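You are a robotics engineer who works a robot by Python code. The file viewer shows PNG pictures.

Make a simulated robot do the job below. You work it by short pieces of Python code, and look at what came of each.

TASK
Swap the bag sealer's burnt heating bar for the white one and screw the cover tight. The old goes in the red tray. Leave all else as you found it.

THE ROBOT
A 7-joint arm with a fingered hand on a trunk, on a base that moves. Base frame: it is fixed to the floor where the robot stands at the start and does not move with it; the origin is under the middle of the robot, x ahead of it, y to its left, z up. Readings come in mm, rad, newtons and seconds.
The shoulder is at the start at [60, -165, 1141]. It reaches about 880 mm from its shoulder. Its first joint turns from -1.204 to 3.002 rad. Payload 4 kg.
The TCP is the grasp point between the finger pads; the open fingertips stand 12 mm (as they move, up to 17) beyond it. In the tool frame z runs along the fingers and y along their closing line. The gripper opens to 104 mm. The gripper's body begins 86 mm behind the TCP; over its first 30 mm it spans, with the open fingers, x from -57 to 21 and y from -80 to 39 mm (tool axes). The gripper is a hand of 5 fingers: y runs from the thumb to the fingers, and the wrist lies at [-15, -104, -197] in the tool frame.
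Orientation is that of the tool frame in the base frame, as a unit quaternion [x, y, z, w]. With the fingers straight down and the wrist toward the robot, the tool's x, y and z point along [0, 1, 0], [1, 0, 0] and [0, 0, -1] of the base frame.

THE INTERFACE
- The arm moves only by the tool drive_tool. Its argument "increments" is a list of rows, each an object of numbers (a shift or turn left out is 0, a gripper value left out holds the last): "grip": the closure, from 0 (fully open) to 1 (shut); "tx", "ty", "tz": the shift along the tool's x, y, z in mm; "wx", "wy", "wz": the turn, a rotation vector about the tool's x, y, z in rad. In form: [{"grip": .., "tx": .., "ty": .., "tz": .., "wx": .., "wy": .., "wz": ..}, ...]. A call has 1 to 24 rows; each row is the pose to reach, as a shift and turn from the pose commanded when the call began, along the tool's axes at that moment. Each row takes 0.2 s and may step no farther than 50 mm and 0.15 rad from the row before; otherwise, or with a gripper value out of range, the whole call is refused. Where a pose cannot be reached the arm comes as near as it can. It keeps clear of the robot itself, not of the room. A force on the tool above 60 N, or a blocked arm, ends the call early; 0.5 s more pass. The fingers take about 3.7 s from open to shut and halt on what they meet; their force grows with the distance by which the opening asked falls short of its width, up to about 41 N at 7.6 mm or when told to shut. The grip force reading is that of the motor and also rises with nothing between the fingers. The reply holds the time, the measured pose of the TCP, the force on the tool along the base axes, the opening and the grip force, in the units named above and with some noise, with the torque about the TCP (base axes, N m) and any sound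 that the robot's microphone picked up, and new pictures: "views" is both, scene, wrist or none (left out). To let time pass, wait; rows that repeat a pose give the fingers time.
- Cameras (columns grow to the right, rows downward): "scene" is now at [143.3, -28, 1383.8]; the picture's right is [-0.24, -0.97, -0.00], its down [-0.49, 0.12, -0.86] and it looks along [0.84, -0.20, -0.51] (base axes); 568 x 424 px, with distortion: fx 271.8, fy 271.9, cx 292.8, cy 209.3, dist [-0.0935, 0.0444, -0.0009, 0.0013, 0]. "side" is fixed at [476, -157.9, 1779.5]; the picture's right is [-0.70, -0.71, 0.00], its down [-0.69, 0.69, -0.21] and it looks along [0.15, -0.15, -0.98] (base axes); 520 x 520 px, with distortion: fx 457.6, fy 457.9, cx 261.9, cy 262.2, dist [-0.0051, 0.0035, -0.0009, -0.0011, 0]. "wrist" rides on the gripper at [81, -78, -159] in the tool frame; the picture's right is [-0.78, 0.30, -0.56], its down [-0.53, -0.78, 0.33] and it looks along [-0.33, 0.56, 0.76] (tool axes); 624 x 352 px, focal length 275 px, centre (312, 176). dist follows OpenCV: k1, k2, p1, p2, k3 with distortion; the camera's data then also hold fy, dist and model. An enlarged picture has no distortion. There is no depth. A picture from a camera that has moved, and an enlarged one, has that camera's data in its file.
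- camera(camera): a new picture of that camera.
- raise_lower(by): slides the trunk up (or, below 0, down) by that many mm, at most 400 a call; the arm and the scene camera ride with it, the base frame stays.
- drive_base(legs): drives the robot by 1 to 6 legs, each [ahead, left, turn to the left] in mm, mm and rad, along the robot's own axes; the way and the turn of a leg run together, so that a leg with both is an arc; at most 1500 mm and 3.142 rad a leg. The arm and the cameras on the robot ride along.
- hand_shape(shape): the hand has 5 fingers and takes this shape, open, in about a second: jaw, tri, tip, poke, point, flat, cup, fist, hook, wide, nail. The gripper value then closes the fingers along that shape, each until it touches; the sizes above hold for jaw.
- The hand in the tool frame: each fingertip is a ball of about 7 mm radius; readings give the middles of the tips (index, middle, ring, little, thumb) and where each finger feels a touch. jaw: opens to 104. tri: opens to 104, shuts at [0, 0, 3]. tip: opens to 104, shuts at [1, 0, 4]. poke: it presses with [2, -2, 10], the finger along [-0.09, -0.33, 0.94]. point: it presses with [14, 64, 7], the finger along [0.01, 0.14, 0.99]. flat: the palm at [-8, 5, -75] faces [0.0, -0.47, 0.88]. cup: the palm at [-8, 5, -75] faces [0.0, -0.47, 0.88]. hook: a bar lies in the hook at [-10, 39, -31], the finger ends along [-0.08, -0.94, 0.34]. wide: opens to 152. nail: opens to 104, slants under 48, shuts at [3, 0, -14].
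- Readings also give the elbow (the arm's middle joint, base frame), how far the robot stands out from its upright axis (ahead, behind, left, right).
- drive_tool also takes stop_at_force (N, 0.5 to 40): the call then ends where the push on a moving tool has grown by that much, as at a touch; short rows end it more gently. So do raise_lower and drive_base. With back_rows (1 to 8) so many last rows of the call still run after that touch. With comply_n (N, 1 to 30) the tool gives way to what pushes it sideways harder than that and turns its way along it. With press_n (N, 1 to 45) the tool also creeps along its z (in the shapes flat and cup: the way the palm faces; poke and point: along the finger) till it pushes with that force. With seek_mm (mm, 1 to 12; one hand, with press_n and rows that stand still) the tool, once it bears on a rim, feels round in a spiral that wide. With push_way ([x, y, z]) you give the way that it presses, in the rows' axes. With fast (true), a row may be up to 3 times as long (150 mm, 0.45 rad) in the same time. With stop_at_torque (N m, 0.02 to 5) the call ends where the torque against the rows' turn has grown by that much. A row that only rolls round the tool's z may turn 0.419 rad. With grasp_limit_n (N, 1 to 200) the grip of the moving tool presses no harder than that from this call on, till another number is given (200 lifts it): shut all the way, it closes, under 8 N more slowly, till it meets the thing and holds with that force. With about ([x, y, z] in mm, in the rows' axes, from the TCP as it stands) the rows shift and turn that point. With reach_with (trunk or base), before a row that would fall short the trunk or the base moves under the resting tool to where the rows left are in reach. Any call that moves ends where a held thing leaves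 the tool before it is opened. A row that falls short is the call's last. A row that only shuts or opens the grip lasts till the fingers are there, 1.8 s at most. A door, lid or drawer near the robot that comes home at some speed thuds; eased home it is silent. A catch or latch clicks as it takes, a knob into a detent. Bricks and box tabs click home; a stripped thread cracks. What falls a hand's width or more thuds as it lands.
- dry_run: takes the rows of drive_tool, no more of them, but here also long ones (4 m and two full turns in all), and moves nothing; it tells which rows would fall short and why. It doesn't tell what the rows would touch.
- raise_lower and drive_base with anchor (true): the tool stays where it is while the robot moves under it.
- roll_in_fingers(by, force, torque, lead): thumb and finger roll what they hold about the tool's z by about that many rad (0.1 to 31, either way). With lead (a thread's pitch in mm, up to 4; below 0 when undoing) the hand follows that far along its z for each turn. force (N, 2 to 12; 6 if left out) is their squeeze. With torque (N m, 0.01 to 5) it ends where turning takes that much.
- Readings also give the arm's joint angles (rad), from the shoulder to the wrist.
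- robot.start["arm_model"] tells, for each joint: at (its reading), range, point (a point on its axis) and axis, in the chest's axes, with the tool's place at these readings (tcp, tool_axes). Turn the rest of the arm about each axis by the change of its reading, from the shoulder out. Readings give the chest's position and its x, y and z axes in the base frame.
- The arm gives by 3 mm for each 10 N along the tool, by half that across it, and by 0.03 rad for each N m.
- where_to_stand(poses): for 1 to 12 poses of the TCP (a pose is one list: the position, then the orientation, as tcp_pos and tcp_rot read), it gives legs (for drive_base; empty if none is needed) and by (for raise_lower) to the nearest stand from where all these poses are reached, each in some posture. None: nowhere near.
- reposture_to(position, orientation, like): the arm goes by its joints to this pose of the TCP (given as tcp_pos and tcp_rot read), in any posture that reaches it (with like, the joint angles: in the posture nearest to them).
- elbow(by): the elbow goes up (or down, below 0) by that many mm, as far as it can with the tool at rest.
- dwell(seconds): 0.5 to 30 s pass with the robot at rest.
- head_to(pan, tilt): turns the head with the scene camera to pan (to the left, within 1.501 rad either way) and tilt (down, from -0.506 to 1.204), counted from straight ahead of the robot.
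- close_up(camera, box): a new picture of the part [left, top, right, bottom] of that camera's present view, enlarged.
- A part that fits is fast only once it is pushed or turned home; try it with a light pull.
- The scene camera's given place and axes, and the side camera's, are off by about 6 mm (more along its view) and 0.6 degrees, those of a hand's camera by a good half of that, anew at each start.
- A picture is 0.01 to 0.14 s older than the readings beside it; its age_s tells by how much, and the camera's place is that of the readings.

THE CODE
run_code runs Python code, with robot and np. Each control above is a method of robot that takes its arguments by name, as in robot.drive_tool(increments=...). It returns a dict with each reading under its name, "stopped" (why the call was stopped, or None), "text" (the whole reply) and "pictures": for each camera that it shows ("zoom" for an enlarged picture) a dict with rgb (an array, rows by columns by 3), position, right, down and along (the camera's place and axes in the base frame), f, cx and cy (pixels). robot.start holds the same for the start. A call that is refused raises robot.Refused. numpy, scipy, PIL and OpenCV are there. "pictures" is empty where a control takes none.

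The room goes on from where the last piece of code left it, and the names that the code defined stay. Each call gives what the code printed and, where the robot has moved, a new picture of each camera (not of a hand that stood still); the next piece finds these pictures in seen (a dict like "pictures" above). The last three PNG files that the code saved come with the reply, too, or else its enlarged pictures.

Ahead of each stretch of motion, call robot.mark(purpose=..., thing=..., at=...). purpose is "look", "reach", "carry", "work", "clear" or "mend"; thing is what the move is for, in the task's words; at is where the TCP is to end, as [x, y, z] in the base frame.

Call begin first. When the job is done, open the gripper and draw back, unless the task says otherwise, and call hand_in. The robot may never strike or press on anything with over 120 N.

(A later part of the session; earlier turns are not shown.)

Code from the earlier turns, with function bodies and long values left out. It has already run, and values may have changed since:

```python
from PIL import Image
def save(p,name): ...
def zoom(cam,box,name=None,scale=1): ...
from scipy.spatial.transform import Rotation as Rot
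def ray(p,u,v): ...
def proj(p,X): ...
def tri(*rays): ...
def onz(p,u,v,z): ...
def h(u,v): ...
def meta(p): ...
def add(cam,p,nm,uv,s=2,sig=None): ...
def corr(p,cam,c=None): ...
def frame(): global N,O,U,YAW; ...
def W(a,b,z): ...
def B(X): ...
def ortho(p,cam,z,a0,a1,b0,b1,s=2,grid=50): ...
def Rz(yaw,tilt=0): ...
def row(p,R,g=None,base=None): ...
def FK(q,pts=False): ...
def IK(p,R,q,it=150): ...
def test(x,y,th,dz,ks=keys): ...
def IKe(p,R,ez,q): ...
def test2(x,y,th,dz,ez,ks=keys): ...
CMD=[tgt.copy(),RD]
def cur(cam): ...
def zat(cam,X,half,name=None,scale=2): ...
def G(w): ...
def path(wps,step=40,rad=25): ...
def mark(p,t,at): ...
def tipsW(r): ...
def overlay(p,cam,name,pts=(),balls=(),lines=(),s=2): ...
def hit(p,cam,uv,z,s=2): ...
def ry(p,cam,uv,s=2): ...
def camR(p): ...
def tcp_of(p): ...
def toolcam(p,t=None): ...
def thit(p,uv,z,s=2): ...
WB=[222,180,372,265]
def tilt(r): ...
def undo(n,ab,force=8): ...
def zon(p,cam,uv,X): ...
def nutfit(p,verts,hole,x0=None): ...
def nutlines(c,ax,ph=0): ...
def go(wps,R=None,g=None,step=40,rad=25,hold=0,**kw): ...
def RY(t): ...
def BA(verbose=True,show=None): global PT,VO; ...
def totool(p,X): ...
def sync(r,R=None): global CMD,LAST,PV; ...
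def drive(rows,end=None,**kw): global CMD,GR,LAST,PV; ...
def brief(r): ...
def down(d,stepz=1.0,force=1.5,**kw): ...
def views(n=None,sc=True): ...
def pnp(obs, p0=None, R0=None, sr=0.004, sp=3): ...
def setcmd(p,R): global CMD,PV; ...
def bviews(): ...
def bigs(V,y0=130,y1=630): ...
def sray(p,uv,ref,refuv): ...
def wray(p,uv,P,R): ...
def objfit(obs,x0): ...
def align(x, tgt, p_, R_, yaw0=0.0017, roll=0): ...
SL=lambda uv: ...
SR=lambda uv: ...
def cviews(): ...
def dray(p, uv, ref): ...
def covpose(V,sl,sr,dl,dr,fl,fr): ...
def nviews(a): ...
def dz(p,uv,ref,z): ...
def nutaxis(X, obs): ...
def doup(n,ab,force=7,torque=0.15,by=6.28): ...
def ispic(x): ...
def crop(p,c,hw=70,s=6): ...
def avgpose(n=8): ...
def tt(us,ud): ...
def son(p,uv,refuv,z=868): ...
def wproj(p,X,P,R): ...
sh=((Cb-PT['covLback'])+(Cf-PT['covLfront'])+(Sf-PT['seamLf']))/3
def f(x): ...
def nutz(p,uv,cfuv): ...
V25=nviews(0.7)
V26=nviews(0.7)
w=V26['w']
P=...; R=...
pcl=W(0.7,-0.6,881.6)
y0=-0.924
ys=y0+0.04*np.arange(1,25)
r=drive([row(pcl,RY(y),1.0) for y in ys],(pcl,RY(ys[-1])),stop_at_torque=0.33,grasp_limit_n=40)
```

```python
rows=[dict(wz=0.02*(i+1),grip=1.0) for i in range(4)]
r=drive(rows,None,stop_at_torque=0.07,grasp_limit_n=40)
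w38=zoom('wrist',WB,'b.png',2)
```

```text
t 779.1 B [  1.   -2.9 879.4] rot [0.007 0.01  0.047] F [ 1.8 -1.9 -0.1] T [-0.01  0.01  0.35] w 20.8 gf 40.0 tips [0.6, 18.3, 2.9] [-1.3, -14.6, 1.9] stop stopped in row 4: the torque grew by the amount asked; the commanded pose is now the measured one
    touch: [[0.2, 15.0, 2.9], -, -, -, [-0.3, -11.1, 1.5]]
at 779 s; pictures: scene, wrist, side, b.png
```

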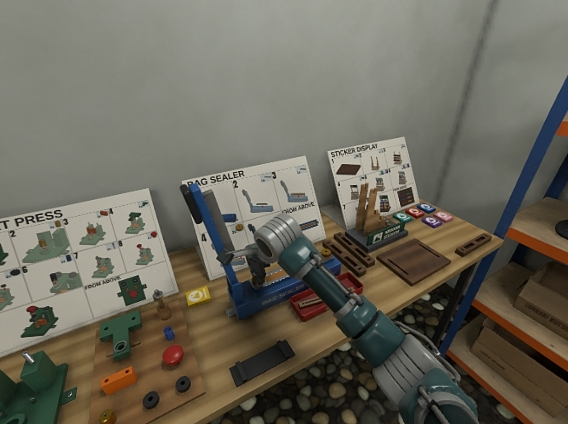

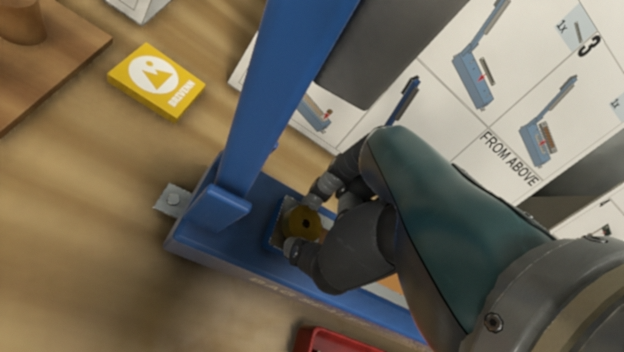

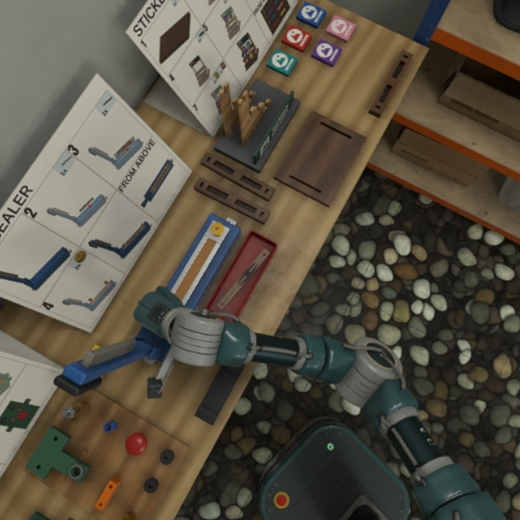

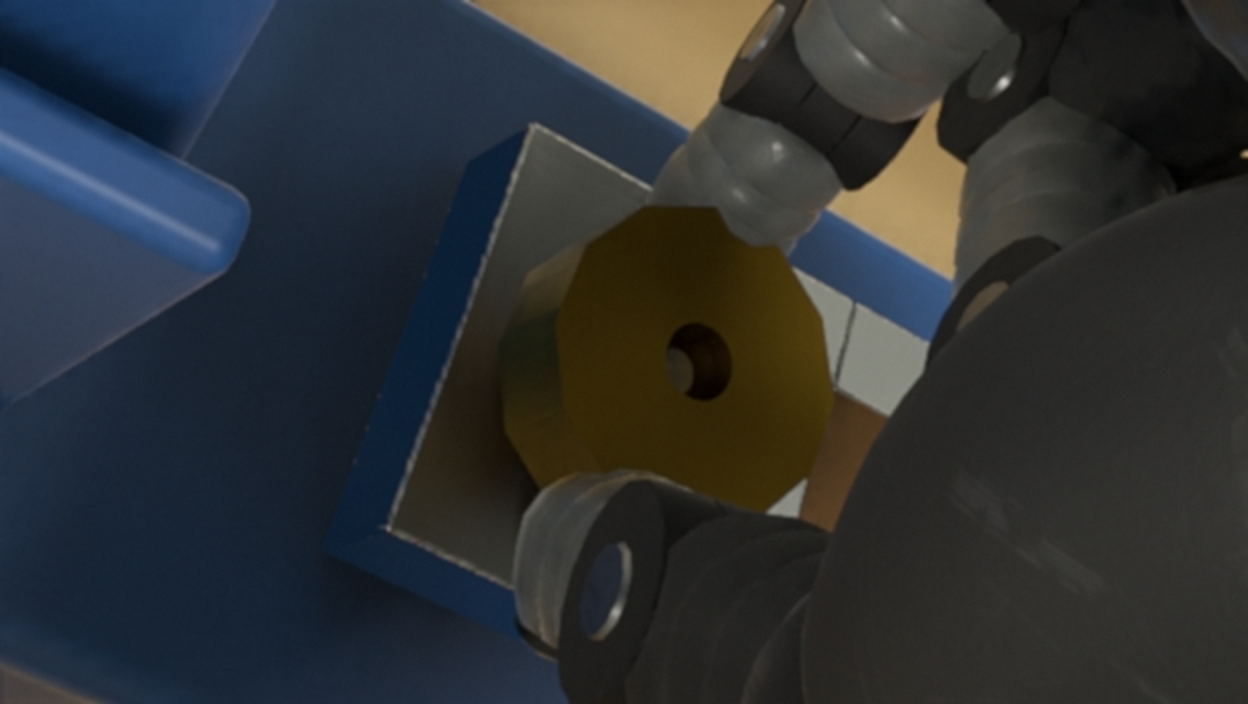

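```python
end=W(190,-235,1010)
mark('clear','bag sealer',end)
r=drive([dict(grip=G(40))],tuple(CMD),grasp_limit_n=200)
if r['grip_width']<35: r=drive([dict(grip=G(40))]*2,tuple(CMD))
ps,e=path([W(3,-3,922),W(70,-70,975),end],28,22)
R0=CMD[1];Re=RY(0.0);dw=(R0.inv()*Re).as_rotvec()
rows=[row(p,R0*Rot.from_rotvec(dw*k),G(40) if i<4 else 0.0) for i,(p,k) in enumerate(zip(ps,e))]
d=robot.dry_run(increments=rows)['text'];print(len(rows),d)
if d.startswith('every row'): r=drive(rows,(end,Re))
zf1=zat('scene',W(108,-30,850),85,'a.png')
zf2=zat('side',W(80,-50,850),115,'b.png')
```

```text
t 780.6 B [  0.6  -2.6 879.7] rot [0.006 0.008 0.058] F [-1.   0.4  0.1] T [ 0.01 -0.   -0.02] w 41.9 gf 0.0 tips [0.2, 26.9, 4.1] [0.0, -27.7, 3.5] stop None
    mean force: [-0.41, -0.3, -0.36]
18 every row is in reach
fingertips at the last pose, as now bent (base frame): [[515.0, -301.0, 1006.0], [487.0, -318.0, 1058.0], [489.0, -334.0, 1066.0], [491.0, -346.0, 1072.0], [462.0, -316.0, 1007.0]]
t 784.8 B [ 188.2 -237.3 1009.2] rot [-0.004 -0.002  0.01 ] F [ 0.1 -0.9 -0.1] T [-0.02 -0.    0.03] w 92.6 gf 0.1 tips [0.5, 59.0, 2.0] [0.5, -60.0, 1.5] stop None
at 787 s; pictures: scene, wrist, side, a.png, b.png
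```

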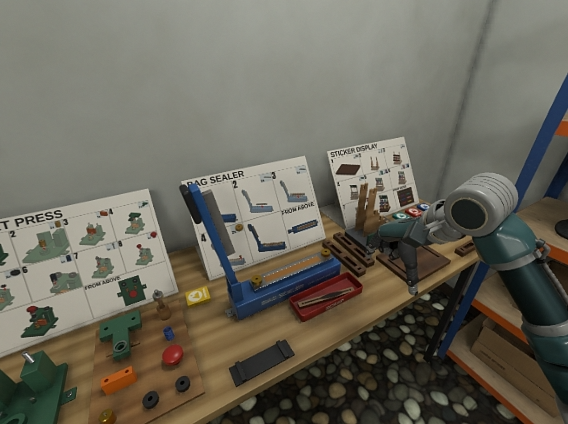

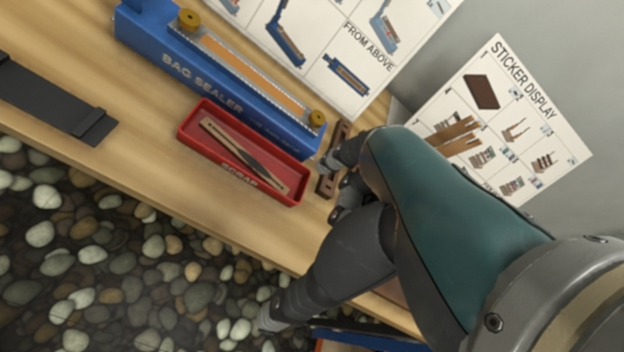

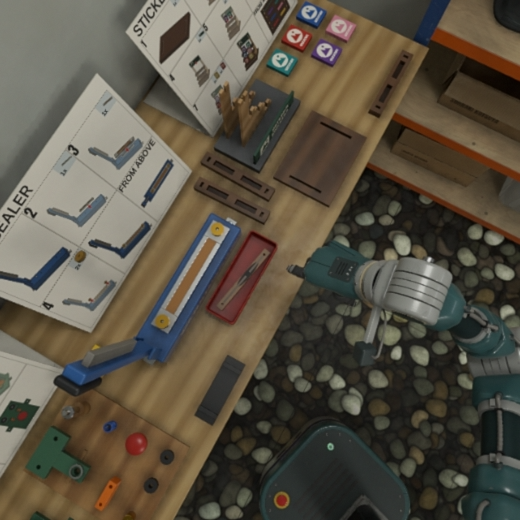

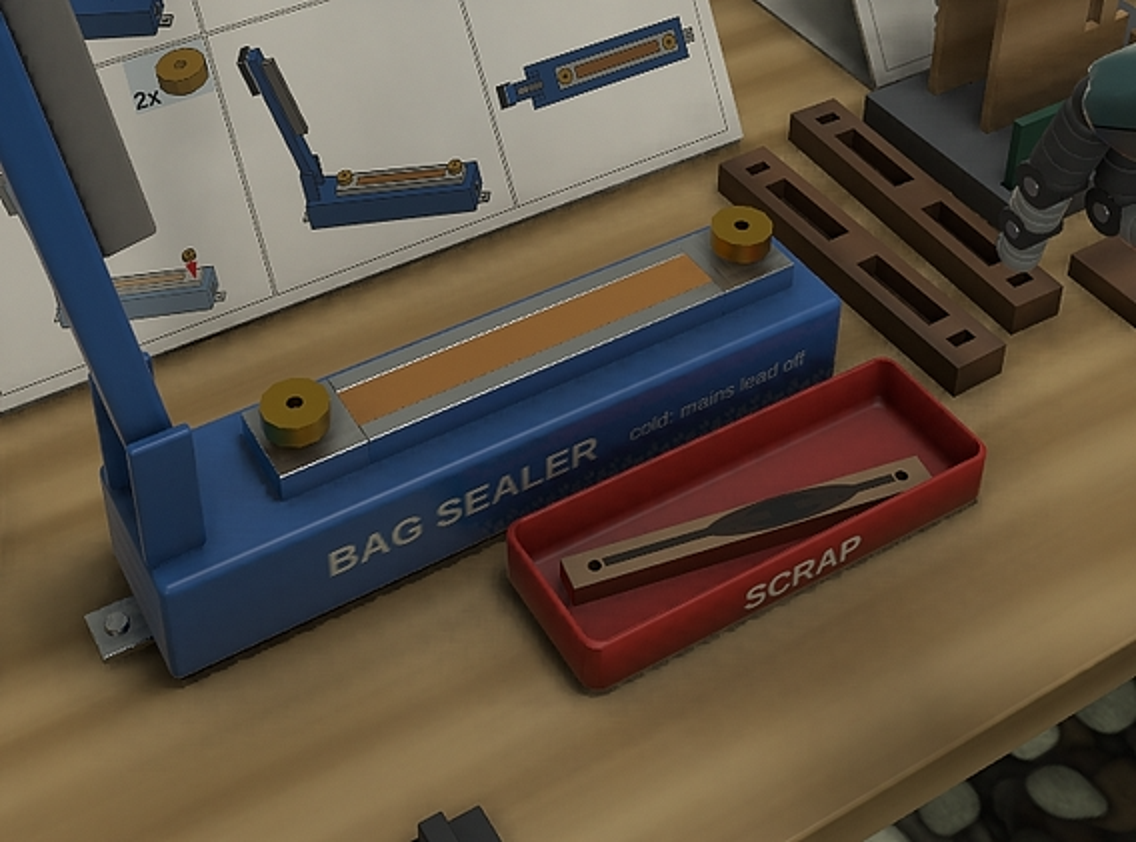

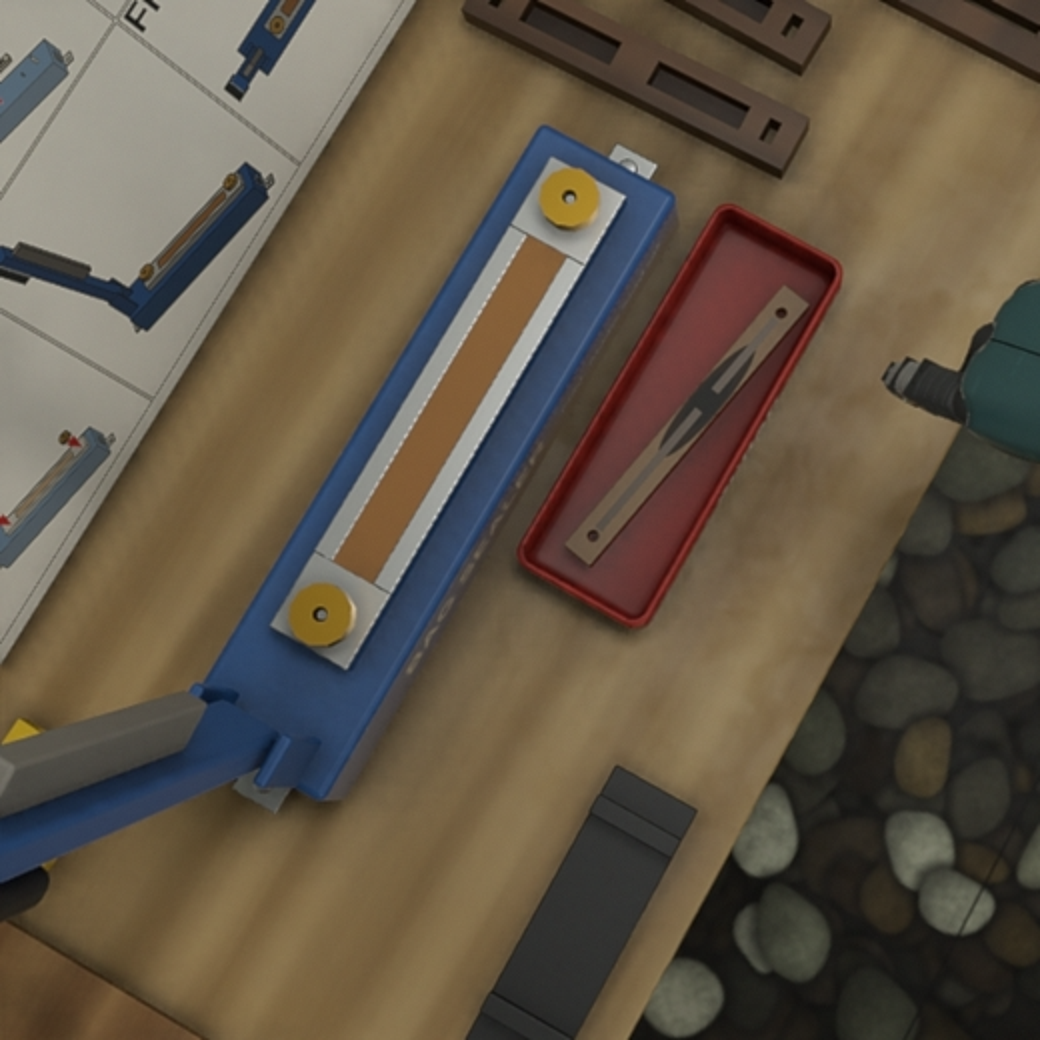

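```python
a0=robot.start['pictures'];print(list(a0))
out=[]
for c in ('side','scene'):
    if c in a0:
        A=a0[c]['rgb'];Bn=seen[c]['rgb']
        D=np.clip(np.abs(A.astype(int)-Bn.astype(int))*3,0,255).astype(np.uint8)
        Image.fromarray(np.hstack([A,Bn,D])).save('a.png' if c=='side' else 'b.png')
zl=zat('scene',W(0.7,0,875),16);zr=zat('scene',W(216,0,875),16)
Image.fromarray(np.hstack([zl['rgb'],zr['rgb']])).save('c.png')
```

```text
['scene', 'wrist', 'side']
at 791 s; pictures: a.png, b.png, c.png
```

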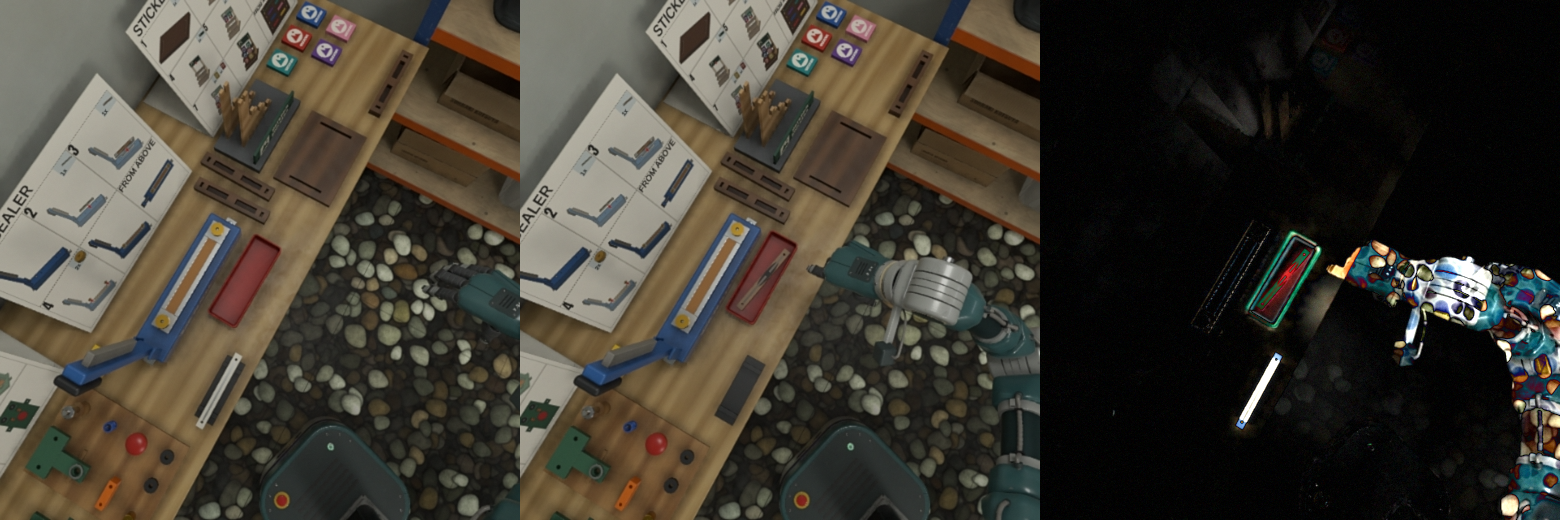

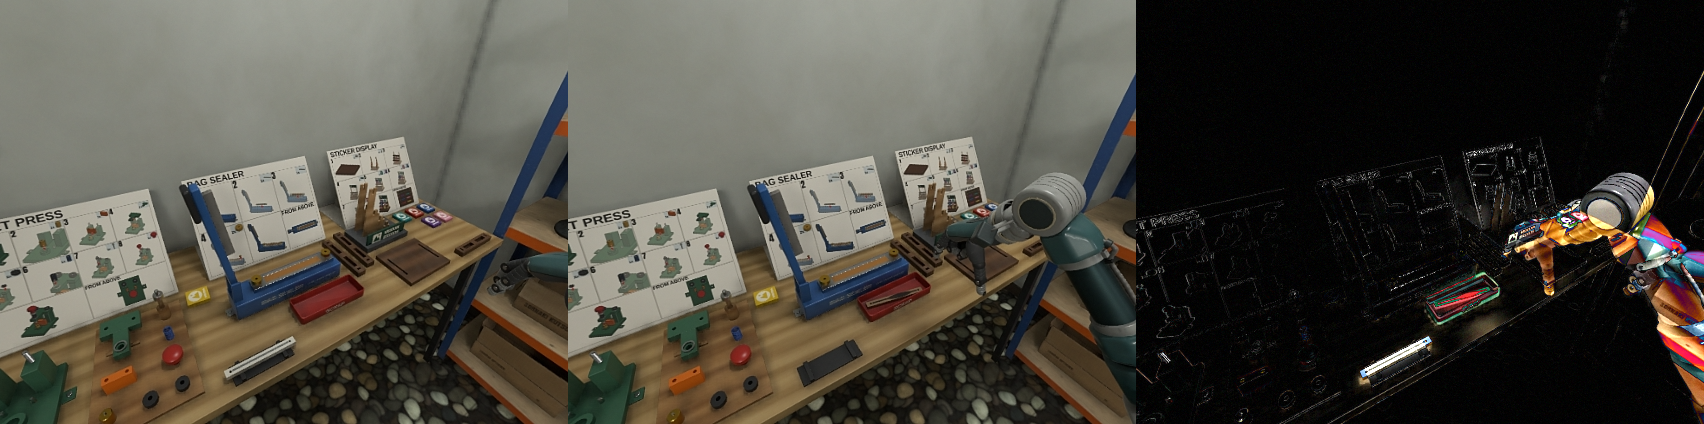

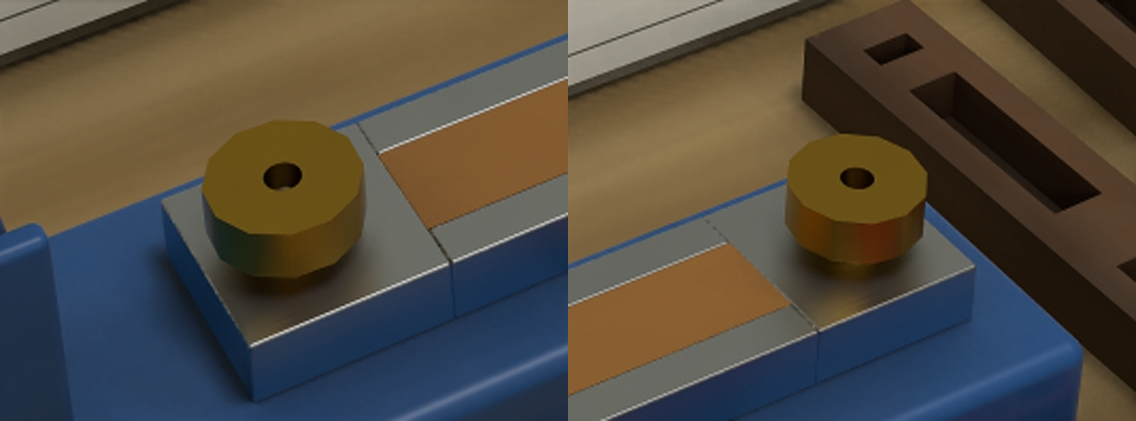

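Request:
hand_in()

```text
Handed in.
```

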